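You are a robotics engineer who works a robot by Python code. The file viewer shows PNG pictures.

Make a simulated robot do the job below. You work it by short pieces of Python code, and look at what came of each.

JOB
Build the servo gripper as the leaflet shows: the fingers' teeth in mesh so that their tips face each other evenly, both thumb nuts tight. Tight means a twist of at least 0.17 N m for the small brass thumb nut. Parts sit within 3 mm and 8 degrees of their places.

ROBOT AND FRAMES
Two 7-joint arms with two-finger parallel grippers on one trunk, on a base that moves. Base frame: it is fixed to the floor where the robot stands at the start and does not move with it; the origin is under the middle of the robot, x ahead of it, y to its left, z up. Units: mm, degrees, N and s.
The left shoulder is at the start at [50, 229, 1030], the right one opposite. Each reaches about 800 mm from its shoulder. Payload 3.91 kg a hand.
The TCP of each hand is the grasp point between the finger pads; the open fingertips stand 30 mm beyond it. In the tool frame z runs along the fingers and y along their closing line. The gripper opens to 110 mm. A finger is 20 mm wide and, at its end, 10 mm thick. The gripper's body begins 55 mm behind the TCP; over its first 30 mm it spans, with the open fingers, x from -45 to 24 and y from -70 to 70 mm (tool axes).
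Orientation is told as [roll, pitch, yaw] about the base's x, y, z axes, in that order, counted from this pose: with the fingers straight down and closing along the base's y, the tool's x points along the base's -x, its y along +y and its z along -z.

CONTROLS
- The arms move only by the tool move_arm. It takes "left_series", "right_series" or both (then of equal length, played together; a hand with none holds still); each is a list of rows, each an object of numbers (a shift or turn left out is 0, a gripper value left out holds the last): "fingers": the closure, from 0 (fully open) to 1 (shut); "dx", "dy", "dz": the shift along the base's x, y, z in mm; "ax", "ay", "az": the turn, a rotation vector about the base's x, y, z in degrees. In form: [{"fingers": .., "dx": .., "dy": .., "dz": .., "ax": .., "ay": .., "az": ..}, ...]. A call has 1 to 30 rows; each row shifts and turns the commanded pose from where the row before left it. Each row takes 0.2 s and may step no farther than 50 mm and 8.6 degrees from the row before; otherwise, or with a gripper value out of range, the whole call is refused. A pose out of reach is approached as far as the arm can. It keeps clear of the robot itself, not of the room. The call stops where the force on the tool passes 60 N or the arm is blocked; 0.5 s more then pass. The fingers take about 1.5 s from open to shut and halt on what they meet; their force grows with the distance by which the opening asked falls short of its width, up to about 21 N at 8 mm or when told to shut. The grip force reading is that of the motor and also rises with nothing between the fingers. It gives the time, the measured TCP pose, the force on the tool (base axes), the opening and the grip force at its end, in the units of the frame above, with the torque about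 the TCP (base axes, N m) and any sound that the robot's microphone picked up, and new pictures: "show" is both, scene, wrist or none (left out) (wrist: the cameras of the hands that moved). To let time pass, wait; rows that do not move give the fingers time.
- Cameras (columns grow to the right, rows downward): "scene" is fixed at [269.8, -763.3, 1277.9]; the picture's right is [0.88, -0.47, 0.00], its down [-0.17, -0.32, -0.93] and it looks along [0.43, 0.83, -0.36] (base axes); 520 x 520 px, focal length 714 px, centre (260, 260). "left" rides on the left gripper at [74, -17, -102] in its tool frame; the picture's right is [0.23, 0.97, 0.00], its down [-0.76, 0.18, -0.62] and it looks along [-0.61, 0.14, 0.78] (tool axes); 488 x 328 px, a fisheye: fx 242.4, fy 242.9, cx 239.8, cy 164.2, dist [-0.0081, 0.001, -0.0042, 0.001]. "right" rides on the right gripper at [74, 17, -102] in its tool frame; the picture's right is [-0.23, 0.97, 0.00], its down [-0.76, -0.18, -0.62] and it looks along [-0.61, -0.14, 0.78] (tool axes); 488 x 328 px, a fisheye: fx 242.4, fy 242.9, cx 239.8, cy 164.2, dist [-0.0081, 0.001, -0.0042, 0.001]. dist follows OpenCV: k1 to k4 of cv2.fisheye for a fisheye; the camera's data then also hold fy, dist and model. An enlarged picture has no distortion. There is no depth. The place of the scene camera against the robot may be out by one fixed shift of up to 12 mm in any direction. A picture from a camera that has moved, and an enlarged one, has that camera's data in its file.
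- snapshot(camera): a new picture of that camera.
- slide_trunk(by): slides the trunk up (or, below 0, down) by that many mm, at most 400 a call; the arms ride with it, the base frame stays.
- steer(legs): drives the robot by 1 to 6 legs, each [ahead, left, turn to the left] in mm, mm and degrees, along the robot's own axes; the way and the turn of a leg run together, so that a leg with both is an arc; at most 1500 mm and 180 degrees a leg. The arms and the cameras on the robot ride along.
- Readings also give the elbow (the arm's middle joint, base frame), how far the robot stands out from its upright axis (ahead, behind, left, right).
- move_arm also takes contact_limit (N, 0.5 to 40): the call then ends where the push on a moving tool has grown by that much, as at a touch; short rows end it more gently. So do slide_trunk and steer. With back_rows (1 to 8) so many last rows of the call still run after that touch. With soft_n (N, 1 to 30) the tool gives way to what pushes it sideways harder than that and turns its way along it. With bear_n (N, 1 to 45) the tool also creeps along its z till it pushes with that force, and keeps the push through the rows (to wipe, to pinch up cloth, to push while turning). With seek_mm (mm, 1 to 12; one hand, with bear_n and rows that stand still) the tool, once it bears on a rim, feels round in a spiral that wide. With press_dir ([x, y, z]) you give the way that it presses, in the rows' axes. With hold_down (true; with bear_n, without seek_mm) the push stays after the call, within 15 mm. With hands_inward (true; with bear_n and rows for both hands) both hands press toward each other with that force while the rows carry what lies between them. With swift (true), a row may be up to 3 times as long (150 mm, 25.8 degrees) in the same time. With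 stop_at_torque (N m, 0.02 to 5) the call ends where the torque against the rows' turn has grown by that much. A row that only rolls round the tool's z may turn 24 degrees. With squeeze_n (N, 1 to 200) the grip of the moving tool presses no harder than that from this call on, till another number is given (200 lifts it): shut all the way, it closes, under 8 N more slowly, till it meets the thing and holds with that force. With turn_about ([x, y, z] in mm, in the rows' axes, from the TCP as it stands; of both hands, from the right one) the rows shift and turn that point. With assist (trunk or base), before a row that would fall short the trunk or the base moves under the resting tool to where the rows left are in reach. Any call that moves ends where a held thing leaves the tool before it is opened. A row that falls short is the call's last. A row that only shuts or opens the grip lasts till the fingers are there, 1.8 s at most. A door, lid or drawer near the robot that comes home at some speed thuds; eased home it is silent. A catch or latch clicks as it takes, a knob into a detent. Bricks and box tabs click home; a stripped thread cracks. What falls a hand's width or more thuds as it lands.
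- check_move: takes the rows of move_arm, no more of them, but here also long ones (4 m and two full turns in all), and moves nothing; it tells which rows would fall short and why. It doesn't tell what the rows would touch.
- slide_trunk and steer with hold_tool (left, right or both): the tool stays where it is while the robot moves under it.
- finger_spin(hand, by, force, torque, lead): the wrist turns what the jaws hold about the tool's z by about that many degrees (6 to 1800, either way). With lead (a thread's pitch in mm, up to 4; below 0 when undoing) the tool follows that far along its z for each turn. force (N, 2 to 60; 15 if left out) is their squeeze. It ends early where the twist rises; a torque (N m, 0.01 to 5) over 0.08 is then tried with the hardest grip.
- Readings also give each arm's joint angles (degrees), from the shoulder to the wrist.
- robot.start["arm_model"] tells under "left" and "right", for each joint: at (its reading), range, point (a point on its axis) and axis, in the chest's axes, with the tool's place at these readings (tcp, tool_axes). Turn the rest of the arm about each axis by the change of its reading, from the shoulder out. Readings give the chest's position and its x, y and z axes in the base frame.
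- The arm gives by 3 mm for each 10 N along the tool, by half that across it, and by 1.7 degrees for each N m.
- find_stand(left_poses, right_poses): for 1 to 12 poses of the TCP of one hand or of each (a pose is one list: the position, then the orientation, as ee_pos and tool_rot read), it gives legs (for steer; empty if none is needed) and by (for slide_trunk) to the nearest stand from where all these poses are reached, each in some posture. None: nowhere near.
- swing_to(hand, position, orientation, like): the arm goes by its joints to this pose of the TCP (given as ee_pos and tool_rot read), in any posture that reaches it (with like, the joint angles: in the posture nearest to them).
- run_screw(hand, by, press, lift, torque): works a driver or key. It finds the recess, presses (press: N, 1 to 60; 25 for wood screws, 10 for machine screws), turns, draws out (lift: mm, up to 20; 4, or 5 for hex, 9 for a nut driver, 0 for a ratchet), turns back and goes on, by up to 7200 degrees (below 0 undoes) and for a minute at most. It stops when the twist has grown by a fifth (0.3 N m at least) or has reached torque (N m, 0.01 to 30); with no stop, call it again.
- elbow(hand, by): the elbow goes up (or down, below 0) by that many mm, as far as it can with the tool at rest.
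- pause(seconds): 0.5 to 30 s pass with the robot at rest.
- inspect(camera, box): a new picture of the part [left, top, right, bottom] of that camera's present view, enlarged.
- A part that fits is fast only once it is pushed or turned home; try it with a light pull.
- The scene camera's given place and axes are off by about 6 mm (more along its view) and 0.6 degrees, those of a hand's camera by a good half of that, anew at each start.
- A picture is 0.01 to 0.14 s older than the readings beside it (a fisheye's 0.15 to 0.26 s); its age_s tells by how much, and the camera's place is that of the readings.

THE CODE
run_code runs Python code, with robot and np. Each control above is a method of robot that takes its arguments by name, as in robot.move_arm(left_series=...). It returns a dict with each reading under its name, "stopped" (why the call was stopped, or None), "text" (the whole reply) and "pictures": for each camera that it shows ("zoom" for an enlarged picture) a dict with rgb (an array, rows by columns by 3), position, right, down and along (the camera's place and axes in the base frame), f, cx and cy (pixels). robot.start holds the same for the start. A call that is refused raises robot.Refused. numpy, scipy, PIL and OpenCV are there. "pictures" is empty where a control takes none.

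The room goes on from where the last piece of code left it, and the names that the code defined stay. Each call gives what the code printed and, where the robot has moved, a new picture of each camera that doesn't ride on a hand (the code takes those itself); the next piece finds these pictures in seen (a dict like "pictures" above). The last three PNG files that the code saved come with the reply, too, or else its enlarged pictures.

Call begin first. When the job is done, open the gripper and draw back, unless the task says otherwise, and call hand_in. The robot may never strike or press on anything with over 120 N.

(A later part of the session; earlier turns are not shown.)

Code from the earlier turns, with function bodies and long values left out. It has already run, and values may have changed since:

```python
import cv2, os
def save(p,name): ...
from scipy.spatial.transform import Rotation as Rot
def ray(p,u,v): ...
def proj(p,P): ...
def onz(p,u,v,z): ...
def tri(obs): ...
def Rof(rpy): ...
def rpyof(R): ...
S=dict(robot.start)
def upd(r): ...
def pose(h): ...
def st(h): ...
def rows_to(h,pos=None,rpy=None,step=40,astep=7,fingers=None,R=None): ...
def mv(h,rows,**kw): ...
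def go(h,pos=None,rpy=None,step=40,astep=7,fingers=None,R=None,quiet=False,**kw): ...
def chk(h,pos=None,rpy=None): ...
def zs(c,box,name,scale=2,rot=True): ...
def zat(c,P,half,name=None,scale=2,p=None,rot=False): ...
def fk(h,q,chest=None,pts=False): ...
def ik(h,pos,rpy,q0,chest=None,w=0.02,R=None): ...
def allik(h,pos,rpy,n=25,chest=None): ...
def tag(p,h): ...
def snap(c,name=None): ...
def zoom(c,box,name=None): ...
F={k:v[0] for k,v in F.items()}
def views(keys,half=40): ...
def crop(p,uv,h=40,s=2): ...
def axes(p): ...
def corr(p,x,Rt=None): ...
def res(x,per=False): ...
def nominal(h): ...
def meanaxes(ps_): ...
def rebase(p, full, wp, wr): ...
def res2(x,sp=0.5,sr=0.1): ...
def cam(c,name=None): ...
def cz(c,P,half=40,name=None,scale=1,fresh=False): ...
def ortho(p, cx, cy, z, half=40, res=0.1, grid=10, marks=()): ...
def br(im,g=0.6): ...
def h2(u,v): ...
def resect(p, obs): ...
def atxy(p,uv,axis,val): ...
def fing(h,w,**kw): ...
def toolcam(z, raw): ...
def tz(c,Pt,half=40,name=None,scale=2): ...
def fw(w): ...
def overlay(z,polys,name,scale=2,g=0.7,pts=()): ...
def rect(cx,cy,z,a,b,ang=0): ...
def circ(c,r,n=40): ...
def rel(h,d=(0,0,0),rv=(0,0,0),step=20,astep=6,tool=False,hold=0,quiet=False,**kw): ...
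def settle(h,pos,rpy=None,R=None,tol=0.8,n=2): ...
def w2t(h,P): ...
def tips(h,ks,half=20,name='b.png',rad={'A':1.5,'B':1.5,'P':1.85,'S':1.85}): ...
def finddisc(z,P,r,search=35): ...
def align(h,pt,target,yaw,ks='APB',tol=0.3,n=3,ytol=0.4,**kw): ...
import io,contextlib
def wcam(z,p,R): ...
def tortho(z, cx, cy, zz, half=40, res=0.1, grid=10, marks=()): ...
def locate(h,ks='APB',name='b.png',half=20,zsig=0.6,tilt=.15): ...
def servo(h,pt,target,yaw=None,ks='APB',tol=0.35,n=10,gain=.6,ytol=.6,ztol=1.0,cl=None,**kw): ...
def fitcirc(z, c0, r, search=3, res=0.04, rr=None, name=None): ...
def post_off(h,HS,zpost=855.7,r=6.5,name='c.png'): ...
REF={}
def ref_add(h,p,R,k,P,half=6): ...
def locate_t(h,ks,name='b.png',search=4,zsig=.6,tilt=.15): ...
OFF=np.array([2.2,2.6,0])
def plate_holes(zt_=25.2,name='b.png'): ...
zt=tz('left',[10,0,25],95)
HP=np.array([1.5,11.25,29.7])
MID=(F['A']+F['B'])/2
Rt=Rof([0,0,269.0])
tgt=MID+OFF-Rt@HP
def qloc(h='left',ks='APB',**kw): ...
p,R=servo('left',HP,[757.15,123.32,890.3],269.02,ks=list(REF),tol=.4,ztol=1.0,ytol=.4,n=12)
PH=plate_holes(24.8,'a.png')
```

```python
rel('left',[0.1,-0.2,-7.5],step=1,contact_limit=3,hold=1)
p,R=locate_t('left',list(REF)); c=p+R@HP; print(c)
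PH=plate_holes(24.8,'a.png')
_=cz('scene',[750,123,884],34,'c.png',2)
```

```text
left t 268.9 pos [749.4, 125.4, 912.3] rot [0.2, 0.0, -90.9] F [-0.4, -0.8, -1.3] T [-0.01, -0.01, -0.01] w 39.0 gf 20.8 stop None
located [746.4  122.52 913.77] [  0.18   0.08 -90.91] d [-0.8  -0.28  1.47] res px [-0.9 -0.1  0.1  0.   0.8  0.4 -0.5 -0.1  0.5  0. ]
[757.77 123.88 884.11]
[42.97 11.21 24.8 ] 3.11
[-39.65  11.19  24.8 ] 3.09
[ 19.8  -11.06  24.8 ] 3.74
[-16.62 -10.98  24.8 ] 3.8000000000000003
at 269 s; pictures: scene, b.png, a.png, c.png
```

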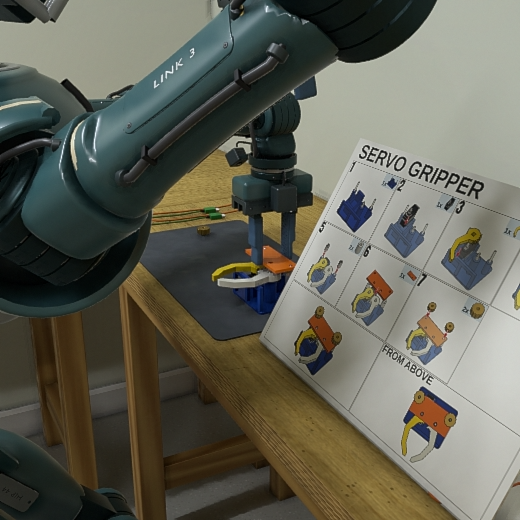

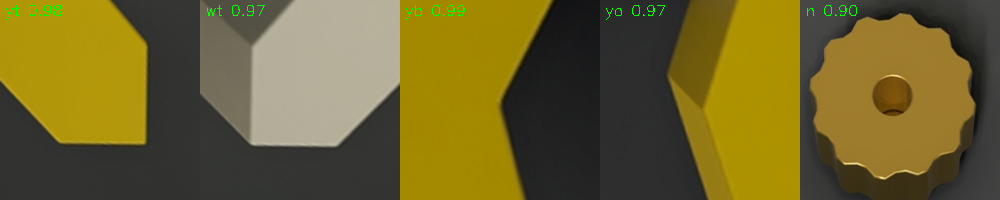

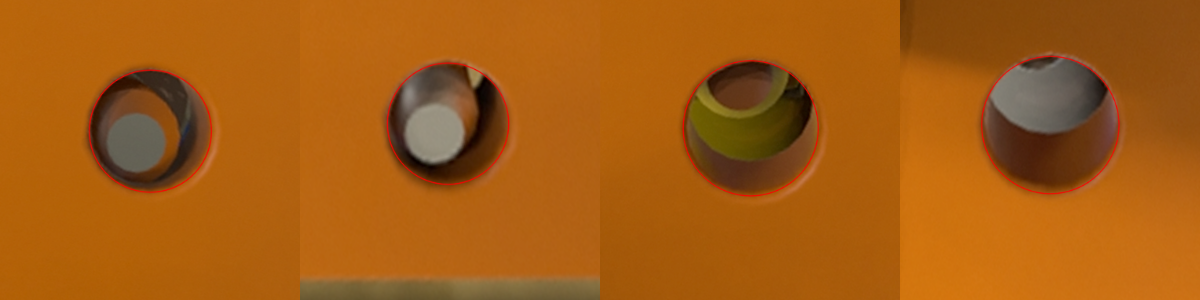

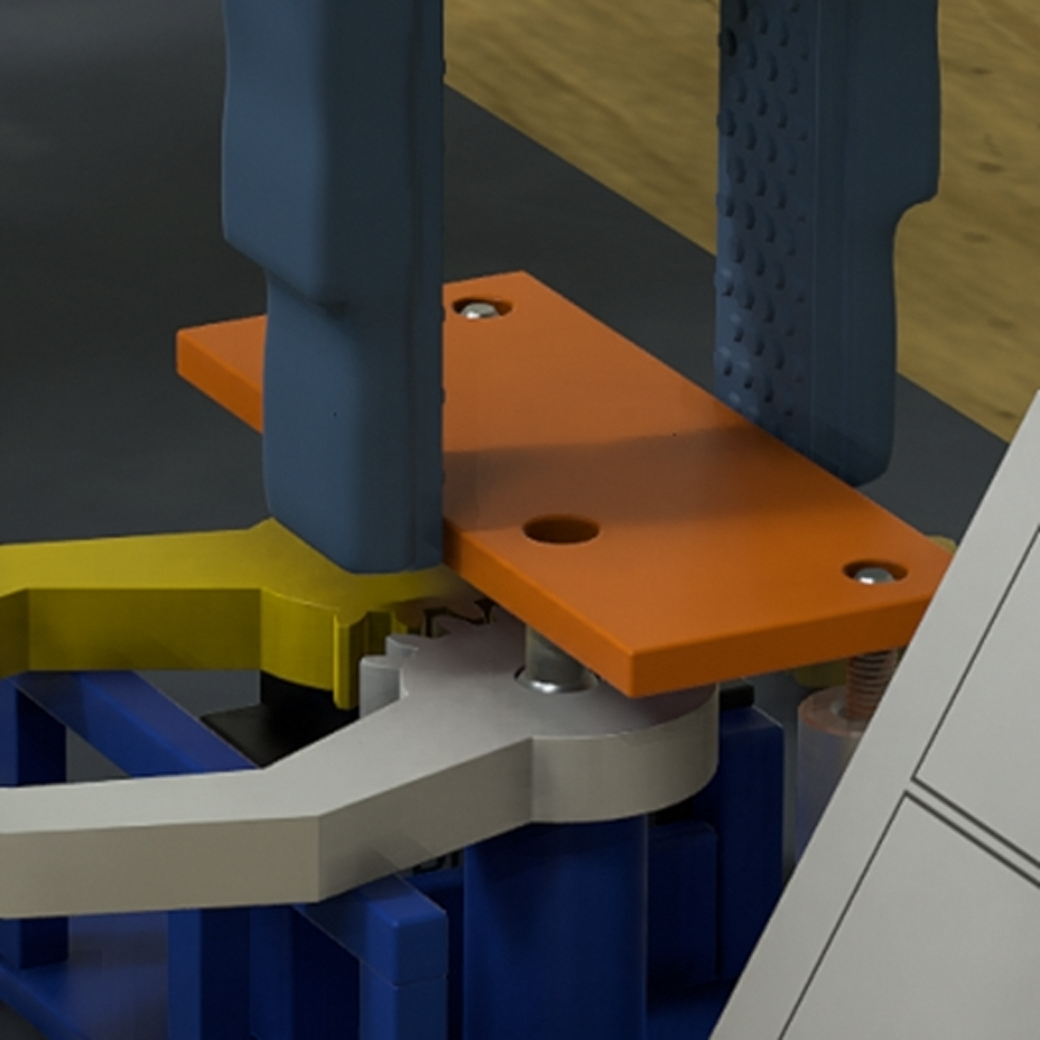

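```python
rel('left',[-0.5,-0.5,-1],hold=2,contact_limit=4)
rel('left',[0,0,-14],step=1,contact_limit=4)
p,R=locate_t('left',['yt','wt','yb','yo','n']); c=p+R@HP; print(c)
PH=plate_holes(24.8,'a.png')
_=cz('scene',[750,123,876],34,'c.png',2)
```

```text
left t 269.7 pos [747.7, 125.5, 912.9] rot [0.2, 0.0, -90.9] F [0.0, -0.8, -0.1] T [-0.01, 0.02, -0.02] w 39.0 gf 20.8 stop None
left t 272.5 pos [748.6, 123.9, 905.9] rot [0.2, 0.0, -90.9] F [0.2, -0.6, 0.5] T [0.05, 0.03, 0.01] w 39.0 gf 21.3 stop stopped in row 11 (left hand): the force on the tool changed by as much as was asked; the commanded pose now lies on the row's line, as far along as the tool got
located [745.91 121.56 904.32] [  0.29  -0.05 -90.82] d [-0.49  0.26 -1.58] res px [ 0.3  0.1  0.6 -0.2  0.3 -0.7 -0.8  0.3 -0.3  0.3]
[757.33 122.87 874.68]
[42.93 11.37 24.8 ] 3.0100000000000002
[-39.31  11.57  24.8 ] 3.0500000000000003
[ 19.84 -11.06  24.8 ] 3.7600000000000002
[-16.6 -11.   24.8] 3.8200000000000003
at 272 s; pictures: scene, b.png, a.png, c.png
```

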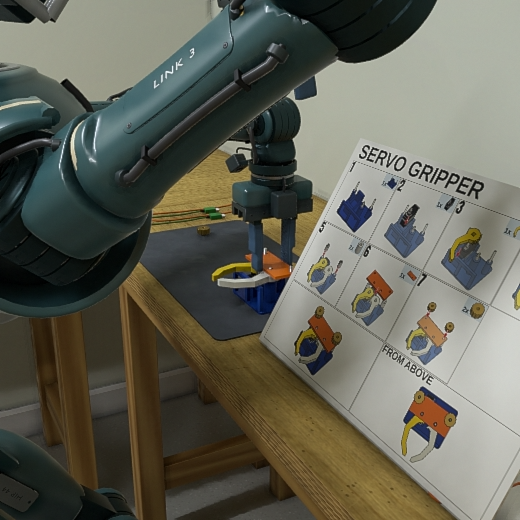

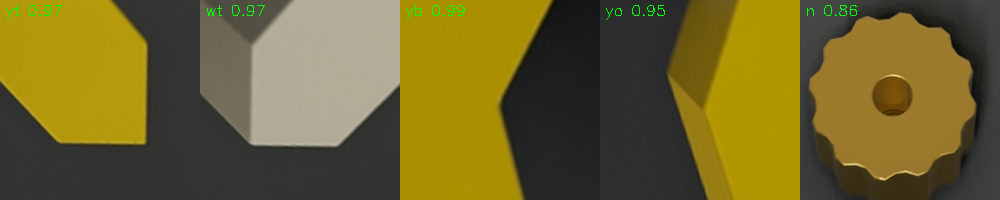

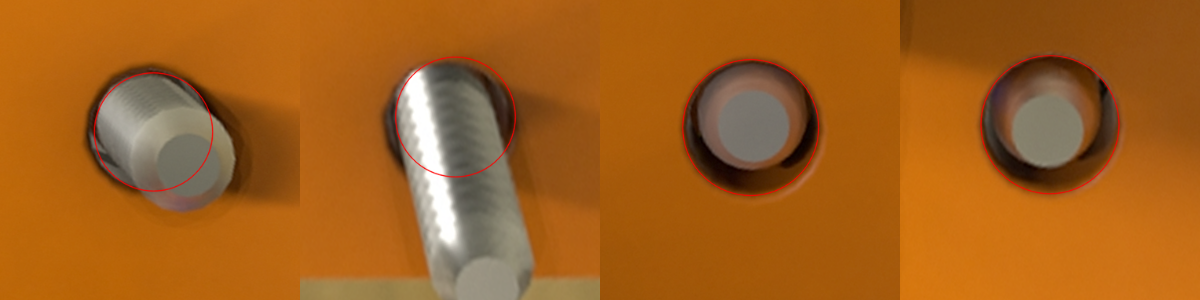

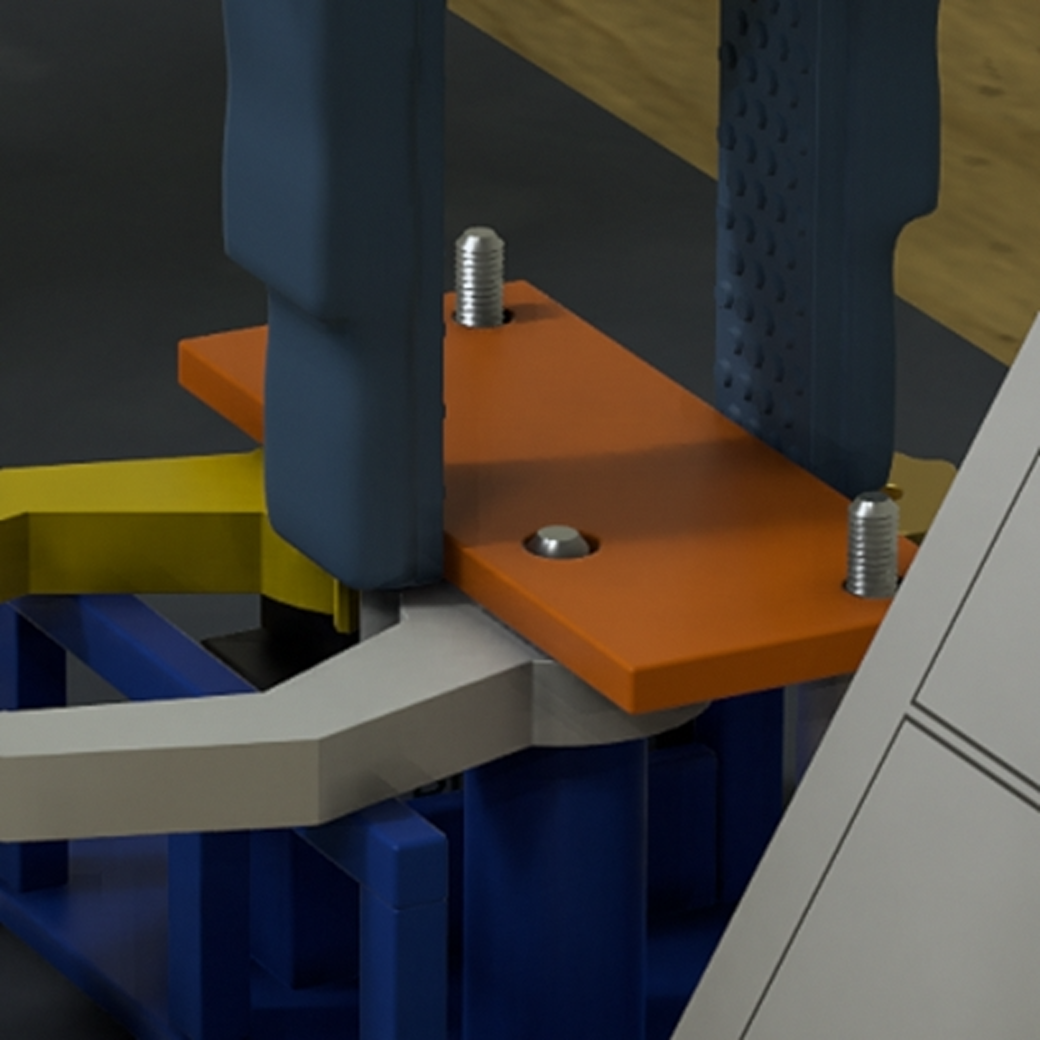

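```python
r=mv('left',[{'fingers':fw(50)}]); st('left')
rel('left',[0,0,25],step=4); rel('left',[0,0,15],step=10,hold=1)
_=cz('scene',[750,123,876],34,'c.png',2)
go('left',[790,190,960],[0,0,230],step=25)
go('left',[826.8,198.7,930],[0,0,180],step=25,fingers=fw(44))
def Rfwd(pitch,az=0):
    # fingers forward and 'pitch' below level, camera on top
    z=np.array([np.cos(np.radians(pitch)),0,-np.sin(np.radians(pitch))]); x=np.array([np.sin(np.radians(pitch)),0,np.cos(np.radians(pitch))])
    return Rot.from_euler('z',az,degrees=True).as_matrix()@np.stack([x,np.cross(z,x),z],1)
RH=Rfwd(27,-1); print(rpyof(RH),S['right_joint angles'])
for P in([692,126,858],[600,126,905],[560,60,1000]):
    print(P); allik('right',P,rpyof(RH),14)
```

```text
left t 273.0 pos [748.5, 123.9, 905.9] rot [0.2, 0.0, -90.9] F [0.1, 0.1, 0.5] T [-0.03, 0.0, 0.0] w 50.0 gf 0.0 stop None
left t 274.8 pos [748.6, 124.1, 931.0] rot [0.2, 0.0, -90.9] F [-0.5, 0.0, 0.6] T [0.02, -0.01, 0.01] w 50.0 gf 0.0 stop None
left t 275.6 pos [747.3, 123.7, 945.1] rot [0.2, 0.0, -90.9] F [-0.5, -0.1, 0.4] T [-0.01, 0.01, -0.01] w 50.0 gf 0.0 stop None
left t 277.3 pos [791.8, 188.8, 960.4] rot [-0.2, -0.3, -130.3] F [0.1, -0.4, 0.1] T [-0.01, 0.0, -0.04] w 50.0 gf 0.1 stop None
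left t 279.3 pos [826.7, 200.4, 930.3] rot [-0.1, -0.3, -179.7] F [0.2, -0.7, 0.1] T [0.0, -0.02, -0.02] w 44.1 gf 0.0 stop None
[  0.  63. 179.] [139.4, 42.4, -85.2, 112.5, -50.2, 106.2, -102.9]
[692, 126, 858]
[  12.   -7.  -68.  112.  -49.  -92. -126.] 15.9 [ 444. -123.  800.]
[  6. -10. -64. 112. 127.  87.  50.] 13.0 [ 411. -108.  797.]
[  93.  -15. -121.  112. -145.  105.  137.] 8.0 [ 667.  -83. 1101.]
[600, 126, 905]
[-11. -15. -74. 122. 109.  90.  41.] 8.2 [323. -82. 806.]
[560, 60, 1000]
[142. -21. -95. 141. -97.  97. 162.] 1.8 [ 546.  -50. 1318.]
[ -23.  -22.  -85.  141.  -85.  -91. -162.] 1.5 [264. -47. 837.]
[-25. -22. -85. 141.  94.  89.  18.] 1.3 [254. -46. 842.]
at 279 s; pictures: scene, c.png
```

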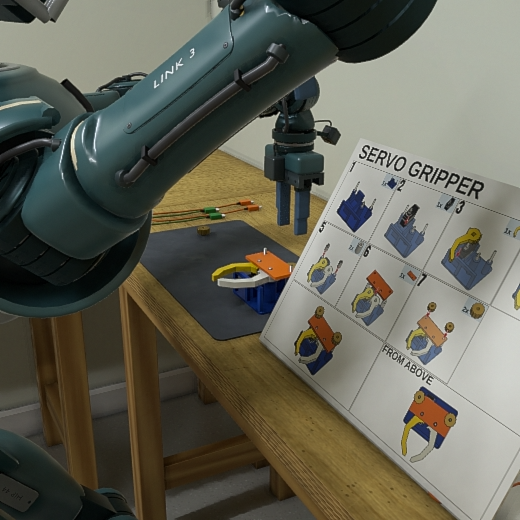

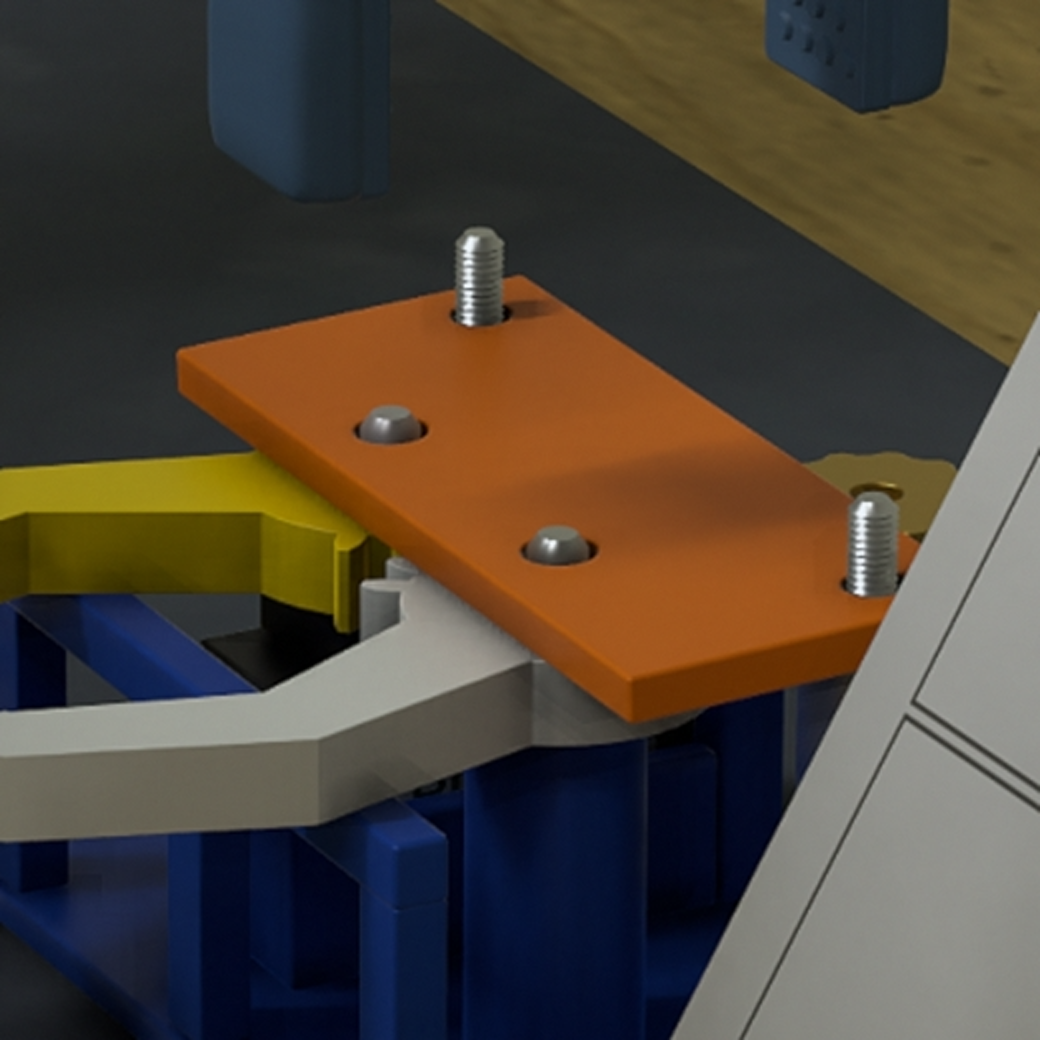

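```python
qr=np.array(S['right_joint angles']); ql=np.array(S['left_joint angles'])
for ch in([320,50,1103],[290,150,1103],[270,180,1080],[250,200,1050]):
    print('chest',ch)
    for nm,P,rpy in[('down50',[692,126,858],[0,-40,0]),('down40',[692,126,858],[0,-50,0]),('pre',[640,126,920],[0,-45,0])]:
        q,e,m=ik('right',np.array(P,float),rpy,[80,20,-80,100,-100,90,-60],ch,w=.1); print('  ',nm,q.round(0),round(e,1),round(m),fk('right',q,ch,True)[2][3].round(0))
    for P in([758,84,915],[827,199,857],[776,445,857],[758,166,915]):
        q,e,m=ik('left',np.array(P,float),[0,0,180],ql,ch,w=.1); print('   L',P,q.round(0),round(e,1),round(m))
```

```text
chest [320, 50, 1103]
   down50 [  96.   -6. -113.  111. -128.   87.  -55.] 0.0 17 [ 675. -127. 1128.]
   down40 [  96.  -10. -117.  112. -136.   93.  -48.] 0.0 13 [ 671. -106. 1126.]
   pre [ 111.  -13. -109.  120. -117.   92.  -43.] 0.0 10 [ 651.  -92. 1201.]
   L [758, 84, 915] [ 101.   20. -103.   97.  -81.   80.   75.] 0.0 35
   L [827, 199, 857] [  90.   33. -100.   88.  -90.   80.   55.] 0.0 35
   L [776, 445, 857] [ 84.  69. -93.  95. -93.  82.  27.] 0.0 33
   L [758, 166, 915] [ 101.   34. -103.  105.  -83.   81.   69.] 0.0 34
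chest [290, 150, 1103]
   down50 [  98.   13. -118.  124. -135.   82.  -58.] 0.0 20 [ 644. -133. 1138.]
   down40 [ 101.    7. -125.  125. -144.   87.  -47.] 0.0 19 [ 646. -100. 1151.]
   pre [ 115.    5. -118.  135. -125.   85.  -43.] 0.0 9 [ 625.  -90. 1226.]
   L [758, 84, 915] [  98.    0. -101.   74.  -79.   82.   72.] 0.0 23
   L [827, 199, 857] [  89.   14. -100.   70.  -87.   80.   56.] 0.0 35
   L [776, 445, 857] [ 88.  55. -97.  94. -92.  81.  40.] 0.0 34
   L [758, 166, 915] [ 100.   15. -102.   87.  -80.   81.   71.] 0.0 34
chest [270, 180, 1080]
   down50 [  99.   22. -115.  126. -135.   81.  -66.] 0.0 18 [ 611. -149. 1118.]
   down40 [ 102.   17. -123.  128. -145.   85.  -55.] 0.0 16 [ 617. -123. 1133.]
   pre [ 116.   16. -116.  138. -126.   84.  -52.] 0.0 6 [ 596. -118. 1205.]
   L [758, 84, 915] [ 99.  -7. -99.  61. -77.  85.  67.] 0.0 16
   L [827, 199, 857] [  91.    6. -100.   60.  -84.   82.   53.] 0.0 29
   L [776, 445, 857] [ 92.  49. -99.  90. -88.  82.  42.] 0.0 33
   L [758, 166, 915] [ 102.    8. -102.   77.  -76.   82.   67.] 0.0 31
chest [250, 200, 1050]
   down50 [ 101.   28. -111.  125. -131.   80.  -74.] 0.0 19 [ 578. -160. 1097.]
   down40 [ 103.   25. -118.  129. -144.   83.  -64.] 0.0 15 [ 583. -144. 1107.]
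   pre [ 117.   25. -112.  138. -123.   83.  -62.] 0.0 6 [ 560. -145. 1174.]
   L [758, 84, 915] [101. -14. -98.  47. -75.  90.  60.] 0.0 9
   L [827, 199, 857] [ 94.  -1. -99.  47. -81.  86.  47.] 0.0 22
   L [776, 445, 857] [  97.   43. -101.   85.  -84.   84.   41.] 0.0 31
   L [758, 166, 915] [ 104.    2. -102.   67.  -72.   85.   62.] 0.0 25
at 279 s; pictures: none, as the robot has not moved
```

```python
RR=Rof([0,-46,-1.0]); zt_=RR[:,2]
HOLD=np.array([708.5,126.3,850])-15*zt_; print(HOLD)
def path_rows(h,wps,step=40,astep=7):
    sv=(S[h+'_ee_pos'],S[h+'_tool_rot']); rows=[]
    for P,rpy in wps:
        rows+=rows_to(h,P,rpy,step,astep); S[h+'_ee_pos'],S[h+'_tool_rot']=list(P),list(rpy)
    S[h+'_ee_pos'],S[h+'_tool_rot']=sv; return rows
wps=[([660,20,1090],[0,-25,0]),([655,126,960],[0,-46,-1]),(HOLD-50*zt_,[0,-46,-1]),(HOLD,[0,-46,-1])]
print(robot.check_move(right_series=path_rows('right',wps))['text'])
q=qr
for P,rpy in wps:
    q,e,m=ik('right',np.array(P,float),rpy,q,w=.1); print(q.round(0),round(e,1),round(m),fk('right',q,None,True)[2][[3,5]].round(0).tolist())
```

```text
[697.71 126.49 860.42]
every row is in reach
[133.  22. -94. 122. -74.  84. -82.] 0.0 22 [[588.0, -279.0, 1296.0], [580.0, 20.0, 1262.0]]
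[ 120.  -11. -105.  120. -109.   88.  -47.] 0.0 12 [[635.0, -104.0, 1242.0], [518.0, 128.0, 1092.0]]
[ 106.  -12. -111.  117. -122.   92.  -45.] 0.0 11 [[662.0, -97.0, 1170.0], [525.0, 130.0, 1027.0]]
[  98.   -9. -115.  111. -131.   90.  -50.] 0.0 14 [[673.0, -114.0, 1129.0], [561.0, 129.0, 992.0]]
at 279 s; pictures: scene
```

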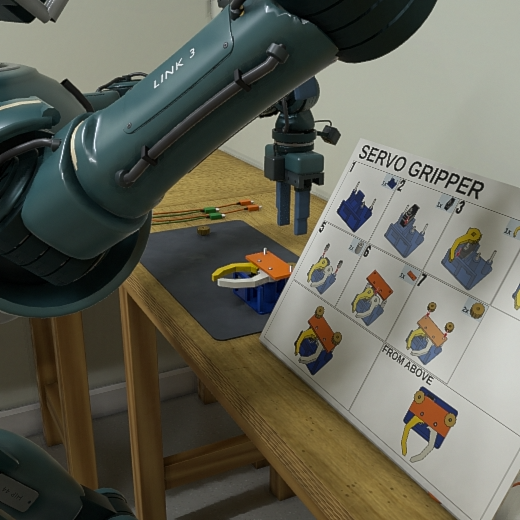

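```python
for P,rpy in wps[:2]:
    go('right',P,rpy,step=25,astep=4); print(S['right_joint angles'],S['right_elbow'],S['chest position'])
go('right',wps[2][0],wps[2][1],step=10,contact_limit=8); settle('right',wps[2][0],wps[2][1]); print(S['right_joint angles'],S['right_elbow'])
upd(robot.pause(seconds=.5))
cam('right','a.png'); cam('left','b.png')
```

```text
right t 281.2 pos [658.7, 21.6, 1086.3] rot [-0.1, -25.0, 0.3] F [1.2, 0.9, 0.0] T [-0.01, 0.01, 0.03] w 110.2 gf 0.0 stop None
[132.2, 22.2, -93.7, 121.9, -75.0, 84.1, -81.9] [587.5, -279.3, 1294.1] [321.6, 49.3, 1096.3]
right t 283.0 pos [657.9, 125.4, 964.0] rot [0.6, -45.9, -1.7] F [-1.1, 0.4, -0.8] T [0.0, 0.03, 0.02] w 110.2 gf 0.1 stop None
[128.5, -12.3, -108.5, 119.7, -104.6, 79.6, -44.4] [609.9, -93.2, 1278.2] [321.8, 49.1, 1096.5]
right t 286.1 pos [661.8, 129.2, 895.3] rot [-0.1, -46.1, -1.1] F [1.3, 0.5, -0.5] T [-0.03, -0.02, 0.0] w 110.2 gf 0.0 stop None
right t 286.8 pos [661.0, 127.0, 894.8] rot [0.0, -46.2, -0.7] F [-0.3, -0.4, 0.2] T [-0.02, 0.02, -0.01] w 110.2 gf 0.1 stop None
[114.7, -15.7, -115.6, 117.8, -117.1, 83.8, -39.9] [639.5, -76.8, 1211.4]
at 287 s; pictures: scene, a.png, b.png
```

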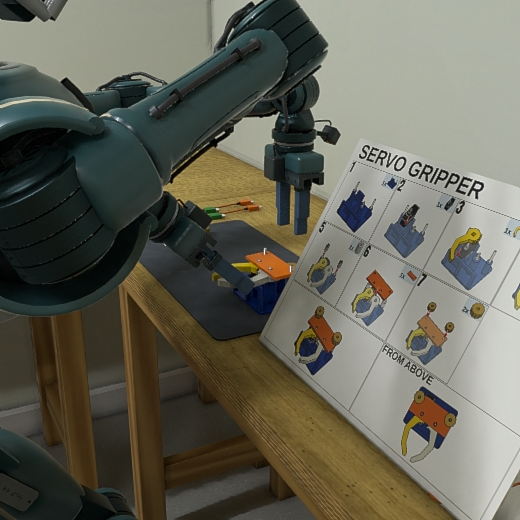

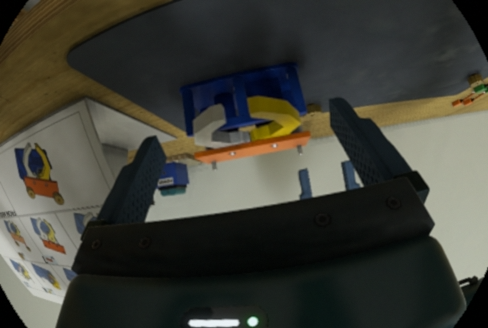

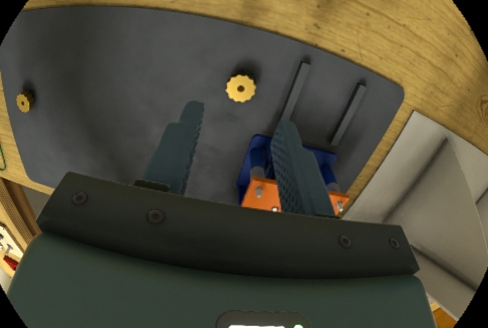

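```python
d=HOLD-pose('right')[0]
rel('right',d*.6,step=3,contact_limit=3,hold=1)
cam('right','a.png')
p,R=pose('right')
z=tz('right',(np.array([708,126,850])-p)@R,110,'b.png',2)
_=cz('scene',[700,120,865],50,'c.png',2)
```

```text
right t 290.0 pos [683.0, 125.8, 874.4] rot [0.0, -46.2, -0.7] F [-0.1, -0.2, -0.5] T [0.01, -0.03, 0.01] w 110.2 gf 0.0 stop None
at 290 s; pictures: scene, a.png, b.png, c.png
```

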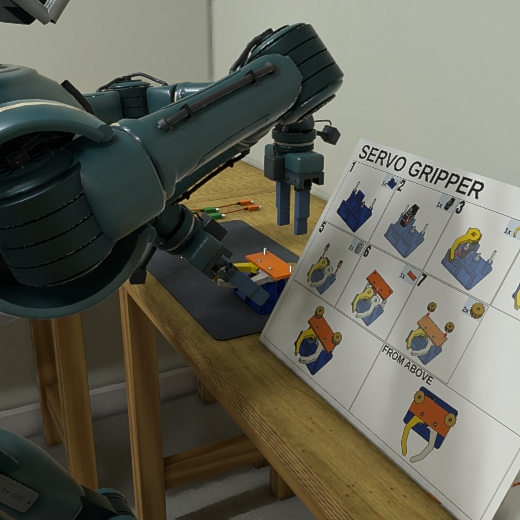

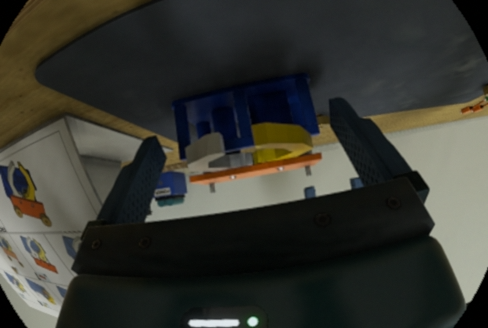

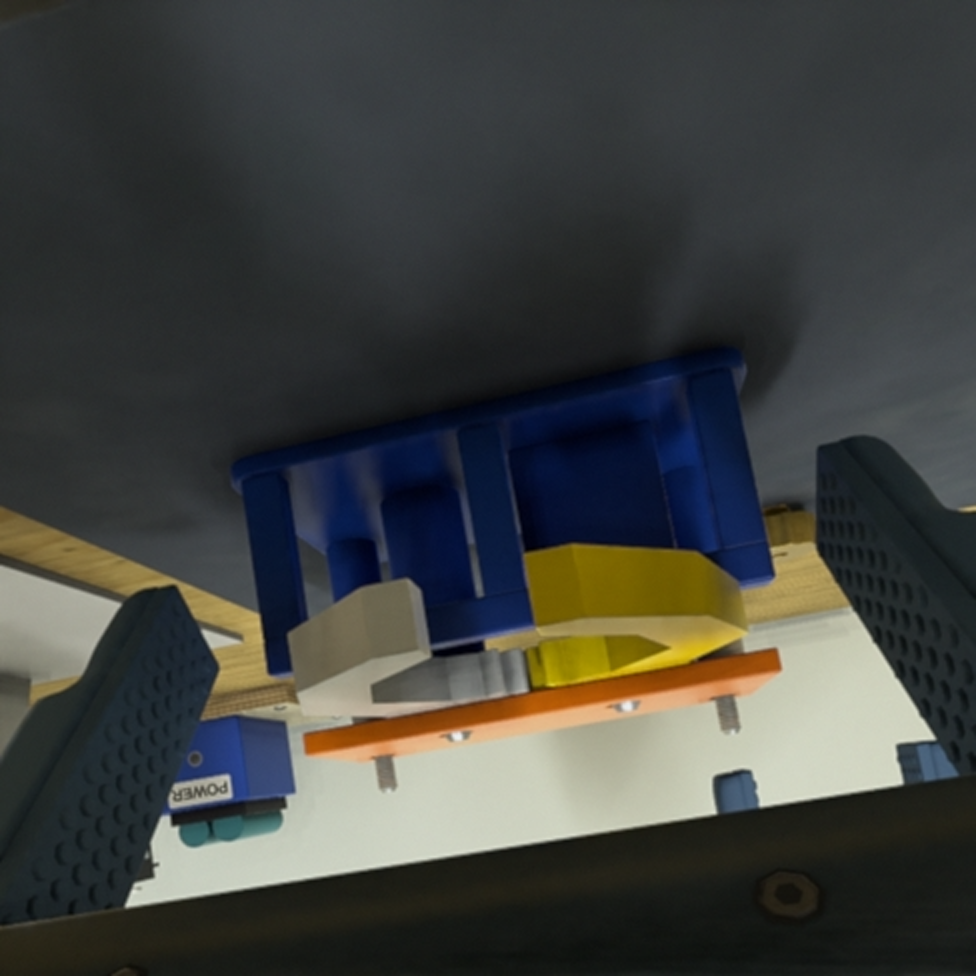

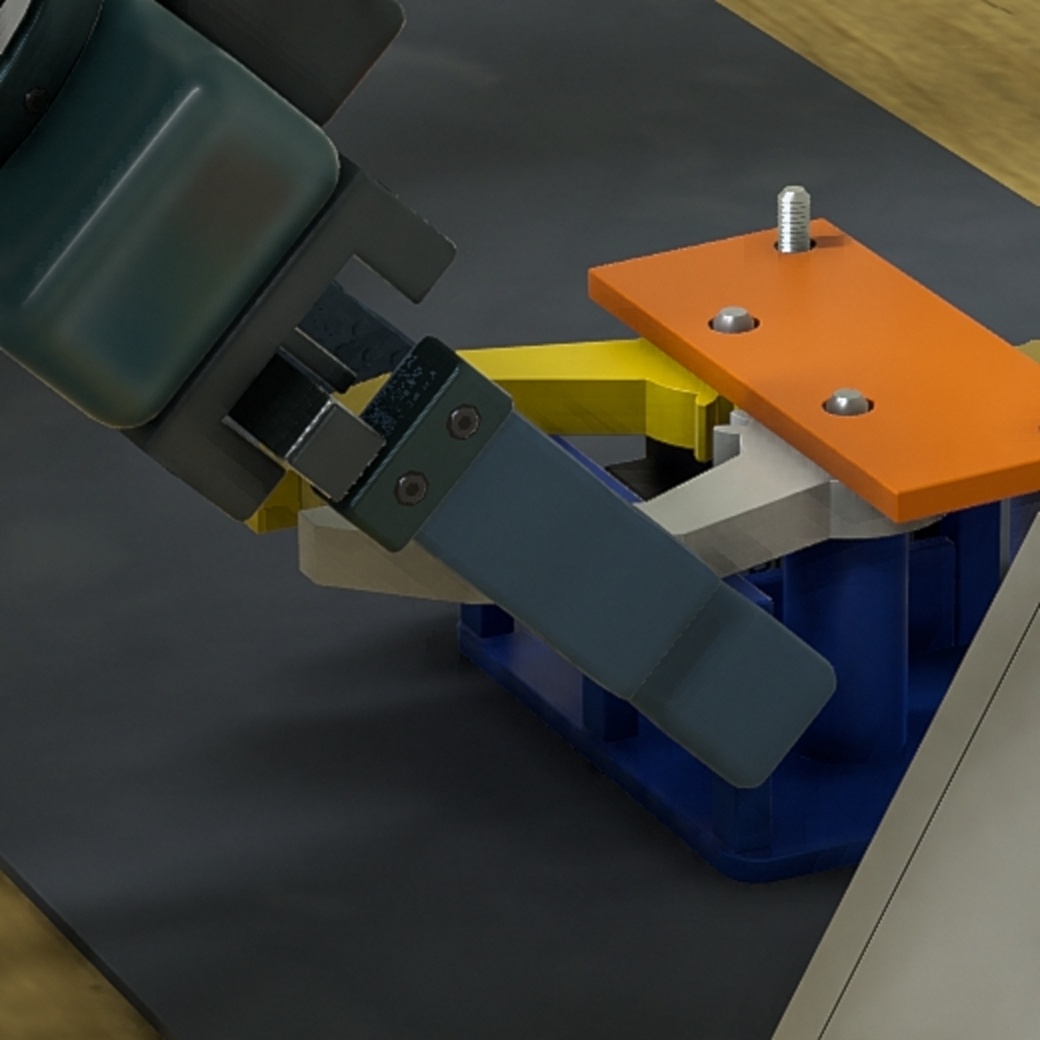

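```python
a=atxy(z,h2(819,448),2,30); b=atxy(z,h2(176,587),2,30); print('jaw tips',a,b)
zw=wcam(z,p,R); 
c1=atxy(zw,h2(773,577),0,706.6); c2=atxy(zw,h2(269,675),0,705.0); print(c1,c2,(c1-p)@R,(c2-p)@R)
yoff=(((c1+c2)/2-p)@R)[1]-(a[1]+b[1])/2; print('frame centre in jaw y',yoff)
d=HOLD-pose('right')[0]; d[1]=np.clip(yoff,-3,3)
rel('right',d,step=2,contact_limit=3,hold=2)
p,R=pose('right')
z=tz('right',(np.array([708,126,855])-p)@R,125,'b.png',2)
_=cz('scene',[700,120,865],50,'c.png',2)
```

```text
jaw tips [ 7.8  57.87 30.  ] [  7.27 -55.55  30.  ]
[706.6  173.72 866.25] [705.    82.76 866.51] [-10.04  48.2   22.25] [ -9.9  -42.76  21.72]
frame centre in jaw y 1.5609367980249704
right t 292.8 pos [696.4, 126.0, 860.3] rot [0.0, -46.2, -0.7] F [0.4, -0.5, 0.5] T [0.02, -0.01, -0.01] w 110.2 gf 0.1 stop None
at 293 s; pictures: scene, b.png, c.png
```

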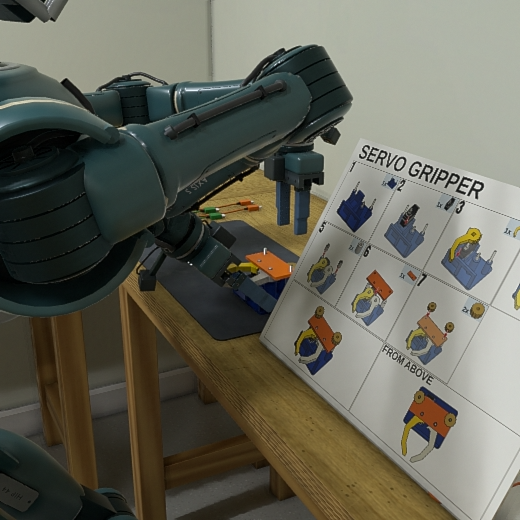

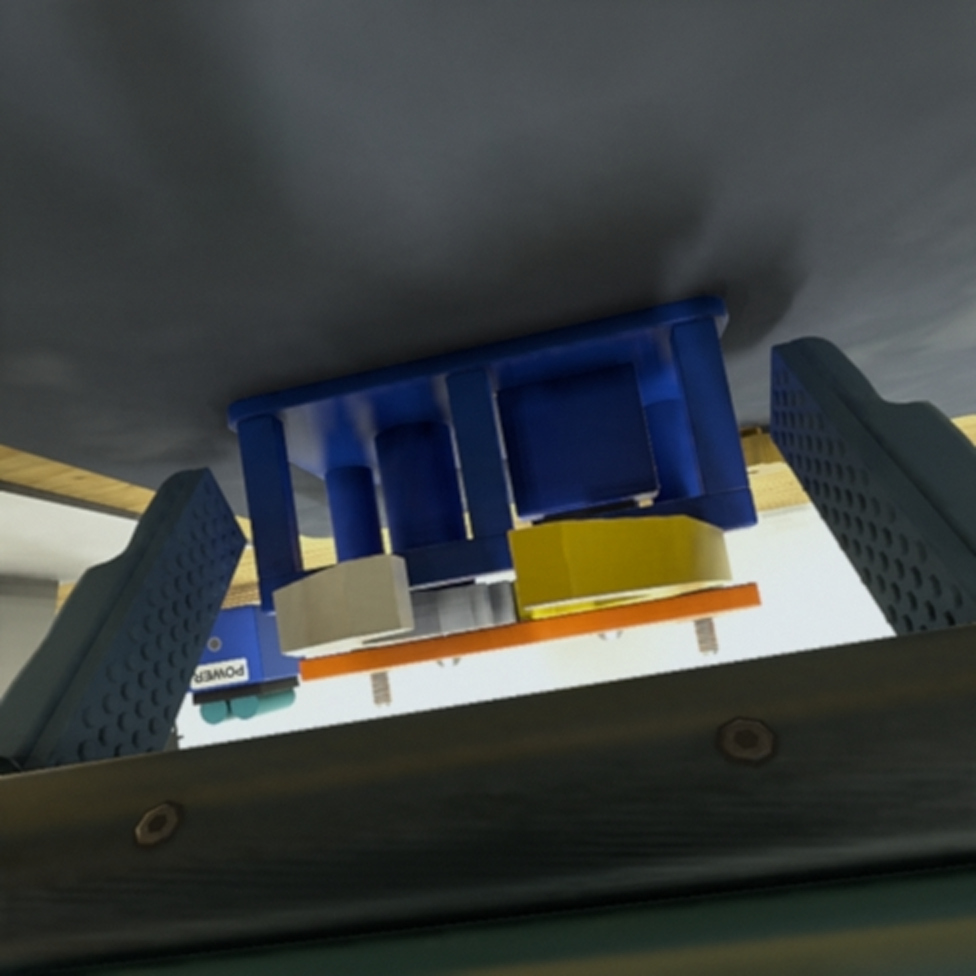

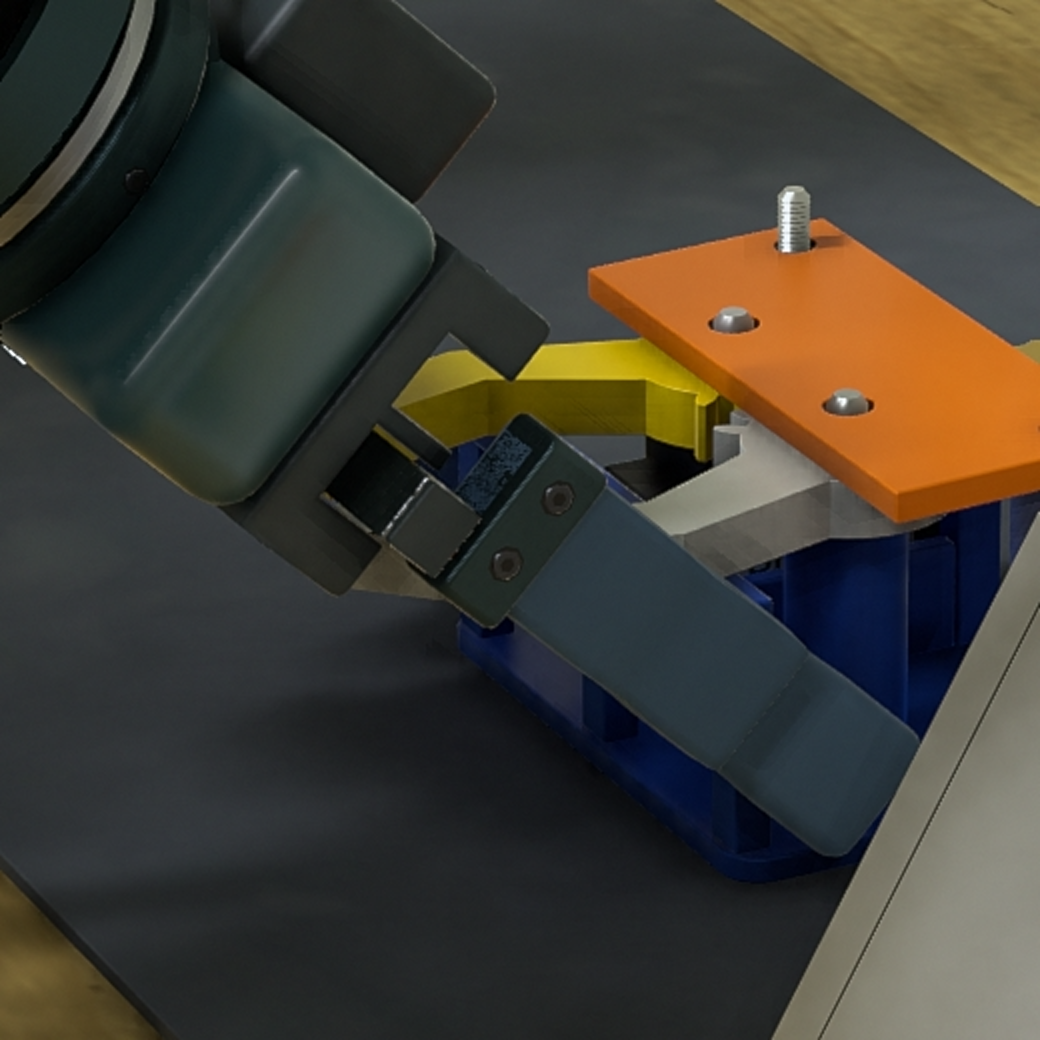

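```python
pr0=pose('right')[0]
go('left',[826.8,199.5,880],[0,0,200],step=10); settle('left',[826.8,199.5,872],[0,0,200]); upd(robot.pause(seconds=.5))
print(pose('right')[0]-pr0,S['right_contact_force'])
zc=pose('left')[0][2]
zt=tz('left',[0,0,zc-835.9],40)
c,r_,_=fitcirc(zt,[0,0,zc-835.9],3.0,search=4,name='a.png'); print(c,r_)
save(tortho(zt,0,0,zc-835.9,20,.05,grid=5),'b.png')
```

```text
left t 294.4 pos [825.5, 199.2, 878.6] rot [-0.2, 0.3, -160.2] F [-0.6, 1.0, 0.1] T [-0.01, -0.02, 0.0] w 44.1 gf 0.0 stop None
left t 295.1 pos [827.0, 199.1, 871.9] rot [0.1, 0.1, -159.8] F [0.0, -0.2, 0.4] T [0.01, -0.02, 0.01] w 44.1 gf 0.0 stop None
[-0.1  0.   0.1] [-0.1, -0.5, 0.7]
[-1.56  0.38 36.3 ] 3.14
at 296 s; pictures: scene, a.png, b.png
```

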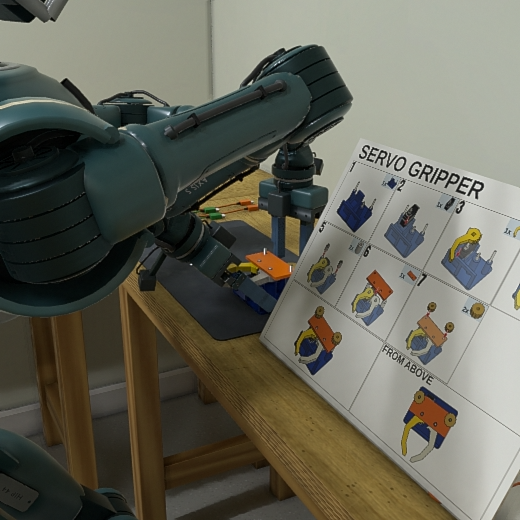

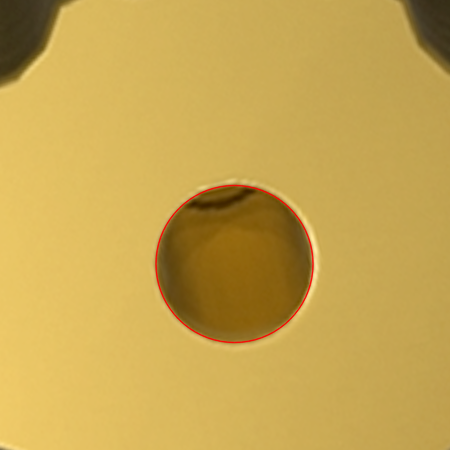

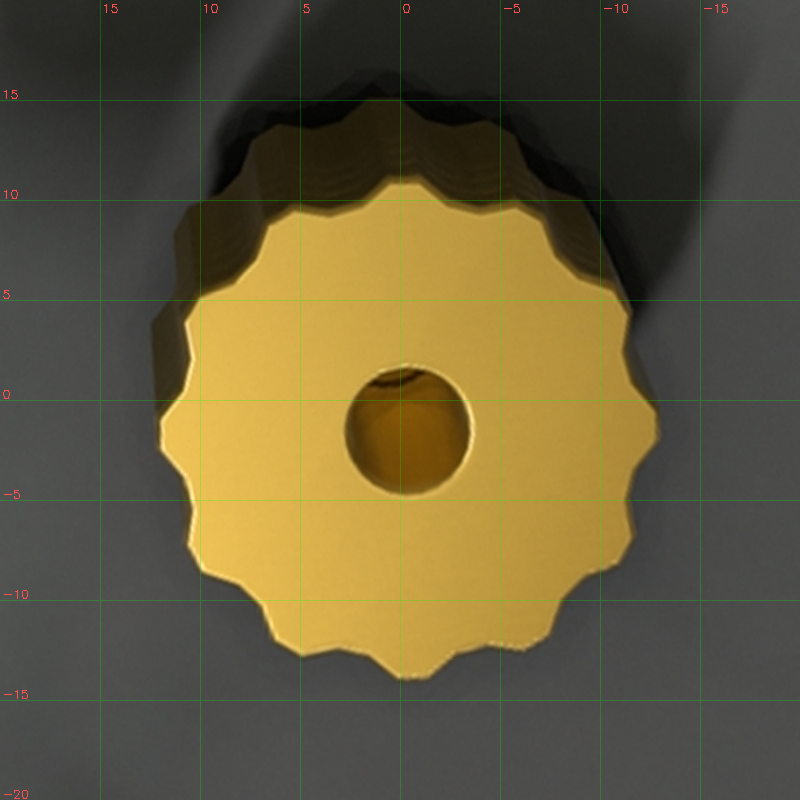

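```python
rel('left',[-1.5,0.2,zc-858.2],[0,0,16],tool=True,step=3,hold=3)
for i in range(6):
    zc=pose('left')[0][2]
    zt=tz('left',[0,0,zc-835.9],45)
    c,r_,_=fitcirc(zt,[0,0,zc-835.9],3.1,search=3); print(c,r_,zc)
    if abs(c[0])<.4 and abs(c[1]-.2)<.8 and abs(zc-858)<1: break
    rel('left',[c[0]*.6,(c[1]-.2)*.6,(zc-858)*.6],tool=True,hold=3,quiet=True)
save(tortho(zt,0,0,zc-835.9,24,.06,grid=5),'b.png')
```

```text
left t 297.3 pos [825.6, 198.5, 858.1] rot [0.2, -0.1, -144.1] F [0.3, -0.5, -0.1] T [-0.02, -0.01, -0.02] w 44.1 gf 0.0 stop None
[ 0.08  0.2  22.2 ] 3.16 858.1
at 297 s; pictures: scene, b.png
```

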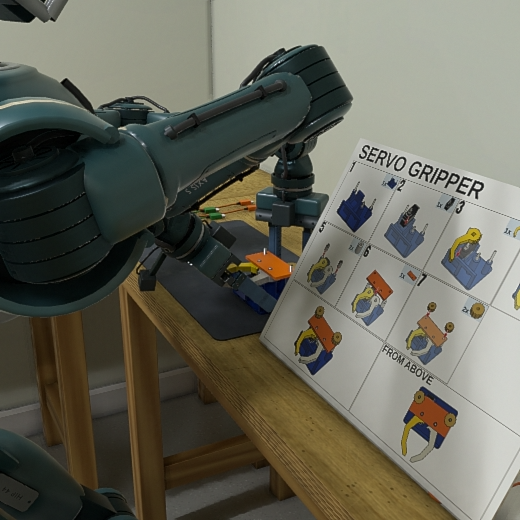

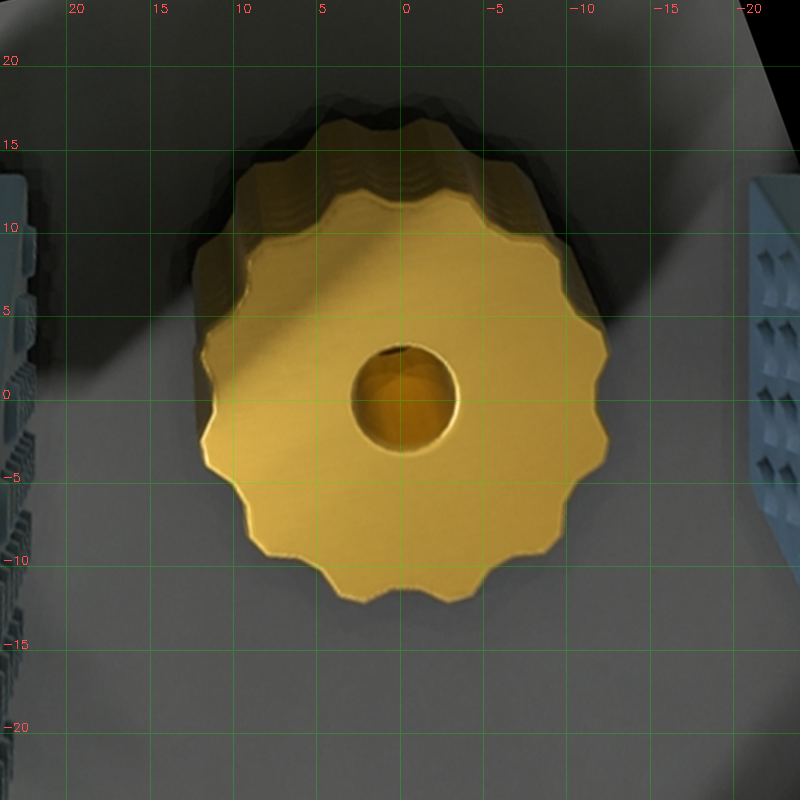

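```python
r=mv('left',[{'fingers':1.0}],squeeze_n=15); st('left')
upd(robot.pause(seconds=.5)); zg=pose('left')[0][2]
rel('left',[0,0,15],step=5); rel('left',[0,0,72],step=15,hold=3)
zt=tz('left',[0,0,zg-835.9],45)
c,r_,_=fitcirc(zt,[0,0,zg-835.9],3.1,search=3); print(c,r_)
HN=np.array([c[0],c[1],c[2]+12.6])
r=mv('right',[{'fingers':fw(96)}]); st('right')
r=mv('right',[{'fingers':1.0}],squeeze_n=14); st('right')
upd(robot.pause(seconds=1)); st('right')
Rt=Rof([0,0,180]); tgt=F['A']+OFF-Rt@HN
go('left',[tgt[0],tgt[1],945],R=Rt,step=15,astep=5)
settle('left',[tgt[0],tgt[1],896+HN[2]],R=Rt); upd(robot.pause(seconds=.5)); st('right')
cam('left','a.png')
p,R=locate('left','BP'); print(p+R@HN,F['A'])
_=cz('scene',[759,167,892],18,'c.png',2)
```

```text
left t 298.5 pos [825.8, 198.5, 858.2] rot [0.2, 0.0, -144.1] F [0.1, 0.2, -0.3] T [-0.03, 0.0, 0.0] w 23.4 gf 13.6 stop None
left t 300.2 pos [825.7, 197.2, 873.5] rot [0.2, 0.0, -144.1] F [0.1, -0.7, 0.4] T [-0.02, 0.02, -0.02] w 23.4 gf 13.9 stop None
left t 301.9 pos [827.7, 199.0, 946.3] rot [0.2, 0.0, -144.1] F [-0.5, 0.5, -0.4] T [0.0, 0.0, 0.0] w 23.4 gf 13.7 stop None
[-0.1   0.18 22.3 ] 3.14
right t 302.5 pos [696.3, 126.0, 860.4] rot [0.0, -46.2, -0.7] F [-0.1, 0.4, 0.4] T [0.02, 0.0, 0.03] w 96.1 gf 0.1 stop None
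right t 303.3 pos [696.3, 126.0, 860.4] rot [0.0, -46.2, -0.7] F [-0.4, 0.1, -1.1] T [-0.02, 0.0, 0.02] w 91.9 gf 12.3 stop None
right t 304.3 pos [696.3, 126.0, 860.4] rot [0.0, -46.2, -0.7] F [-0.2, -0.1, 0.7] T [-0.01, -0.01, -0.02] w 91.9 gf 12.6 stop None
left t 306.4 pos [758.2, 167.9, 945.4] rot [0.2, 0.2, -179.6] F [0.3, 0.4, -1.1] T [0.01, 0.01, -0.01] w 23.4 gf 14.2 stop None
left t 307.5 pos [758.4, 167.9, 930.8] rot [0.1, 0.1, 179.8] F [-0.3, 0.2, 0.2] T [-0.04, 0.0, 0.02] w 23.4 gf 13.1 stop None
right t 308.0 pos [696.3, 126.0, 860.4] rot [0.0, -46.2, -0.7] F [-0.6, 0.3, 0.2] T [-0.02, 0.0, -0.01] w 91.9 gf 12.8 stop None
located [757.03 166.4  930.73] [ -0.01   0.11 179.85] d [ 0.83  1.   -0.07] res px [ 0.2  0.1 -0.3 -0.2]
[757.   166.23 895.83] [757.86 164.68 888.57]
at 308 s; pictures: scene, a.png, b.png, c.png
```

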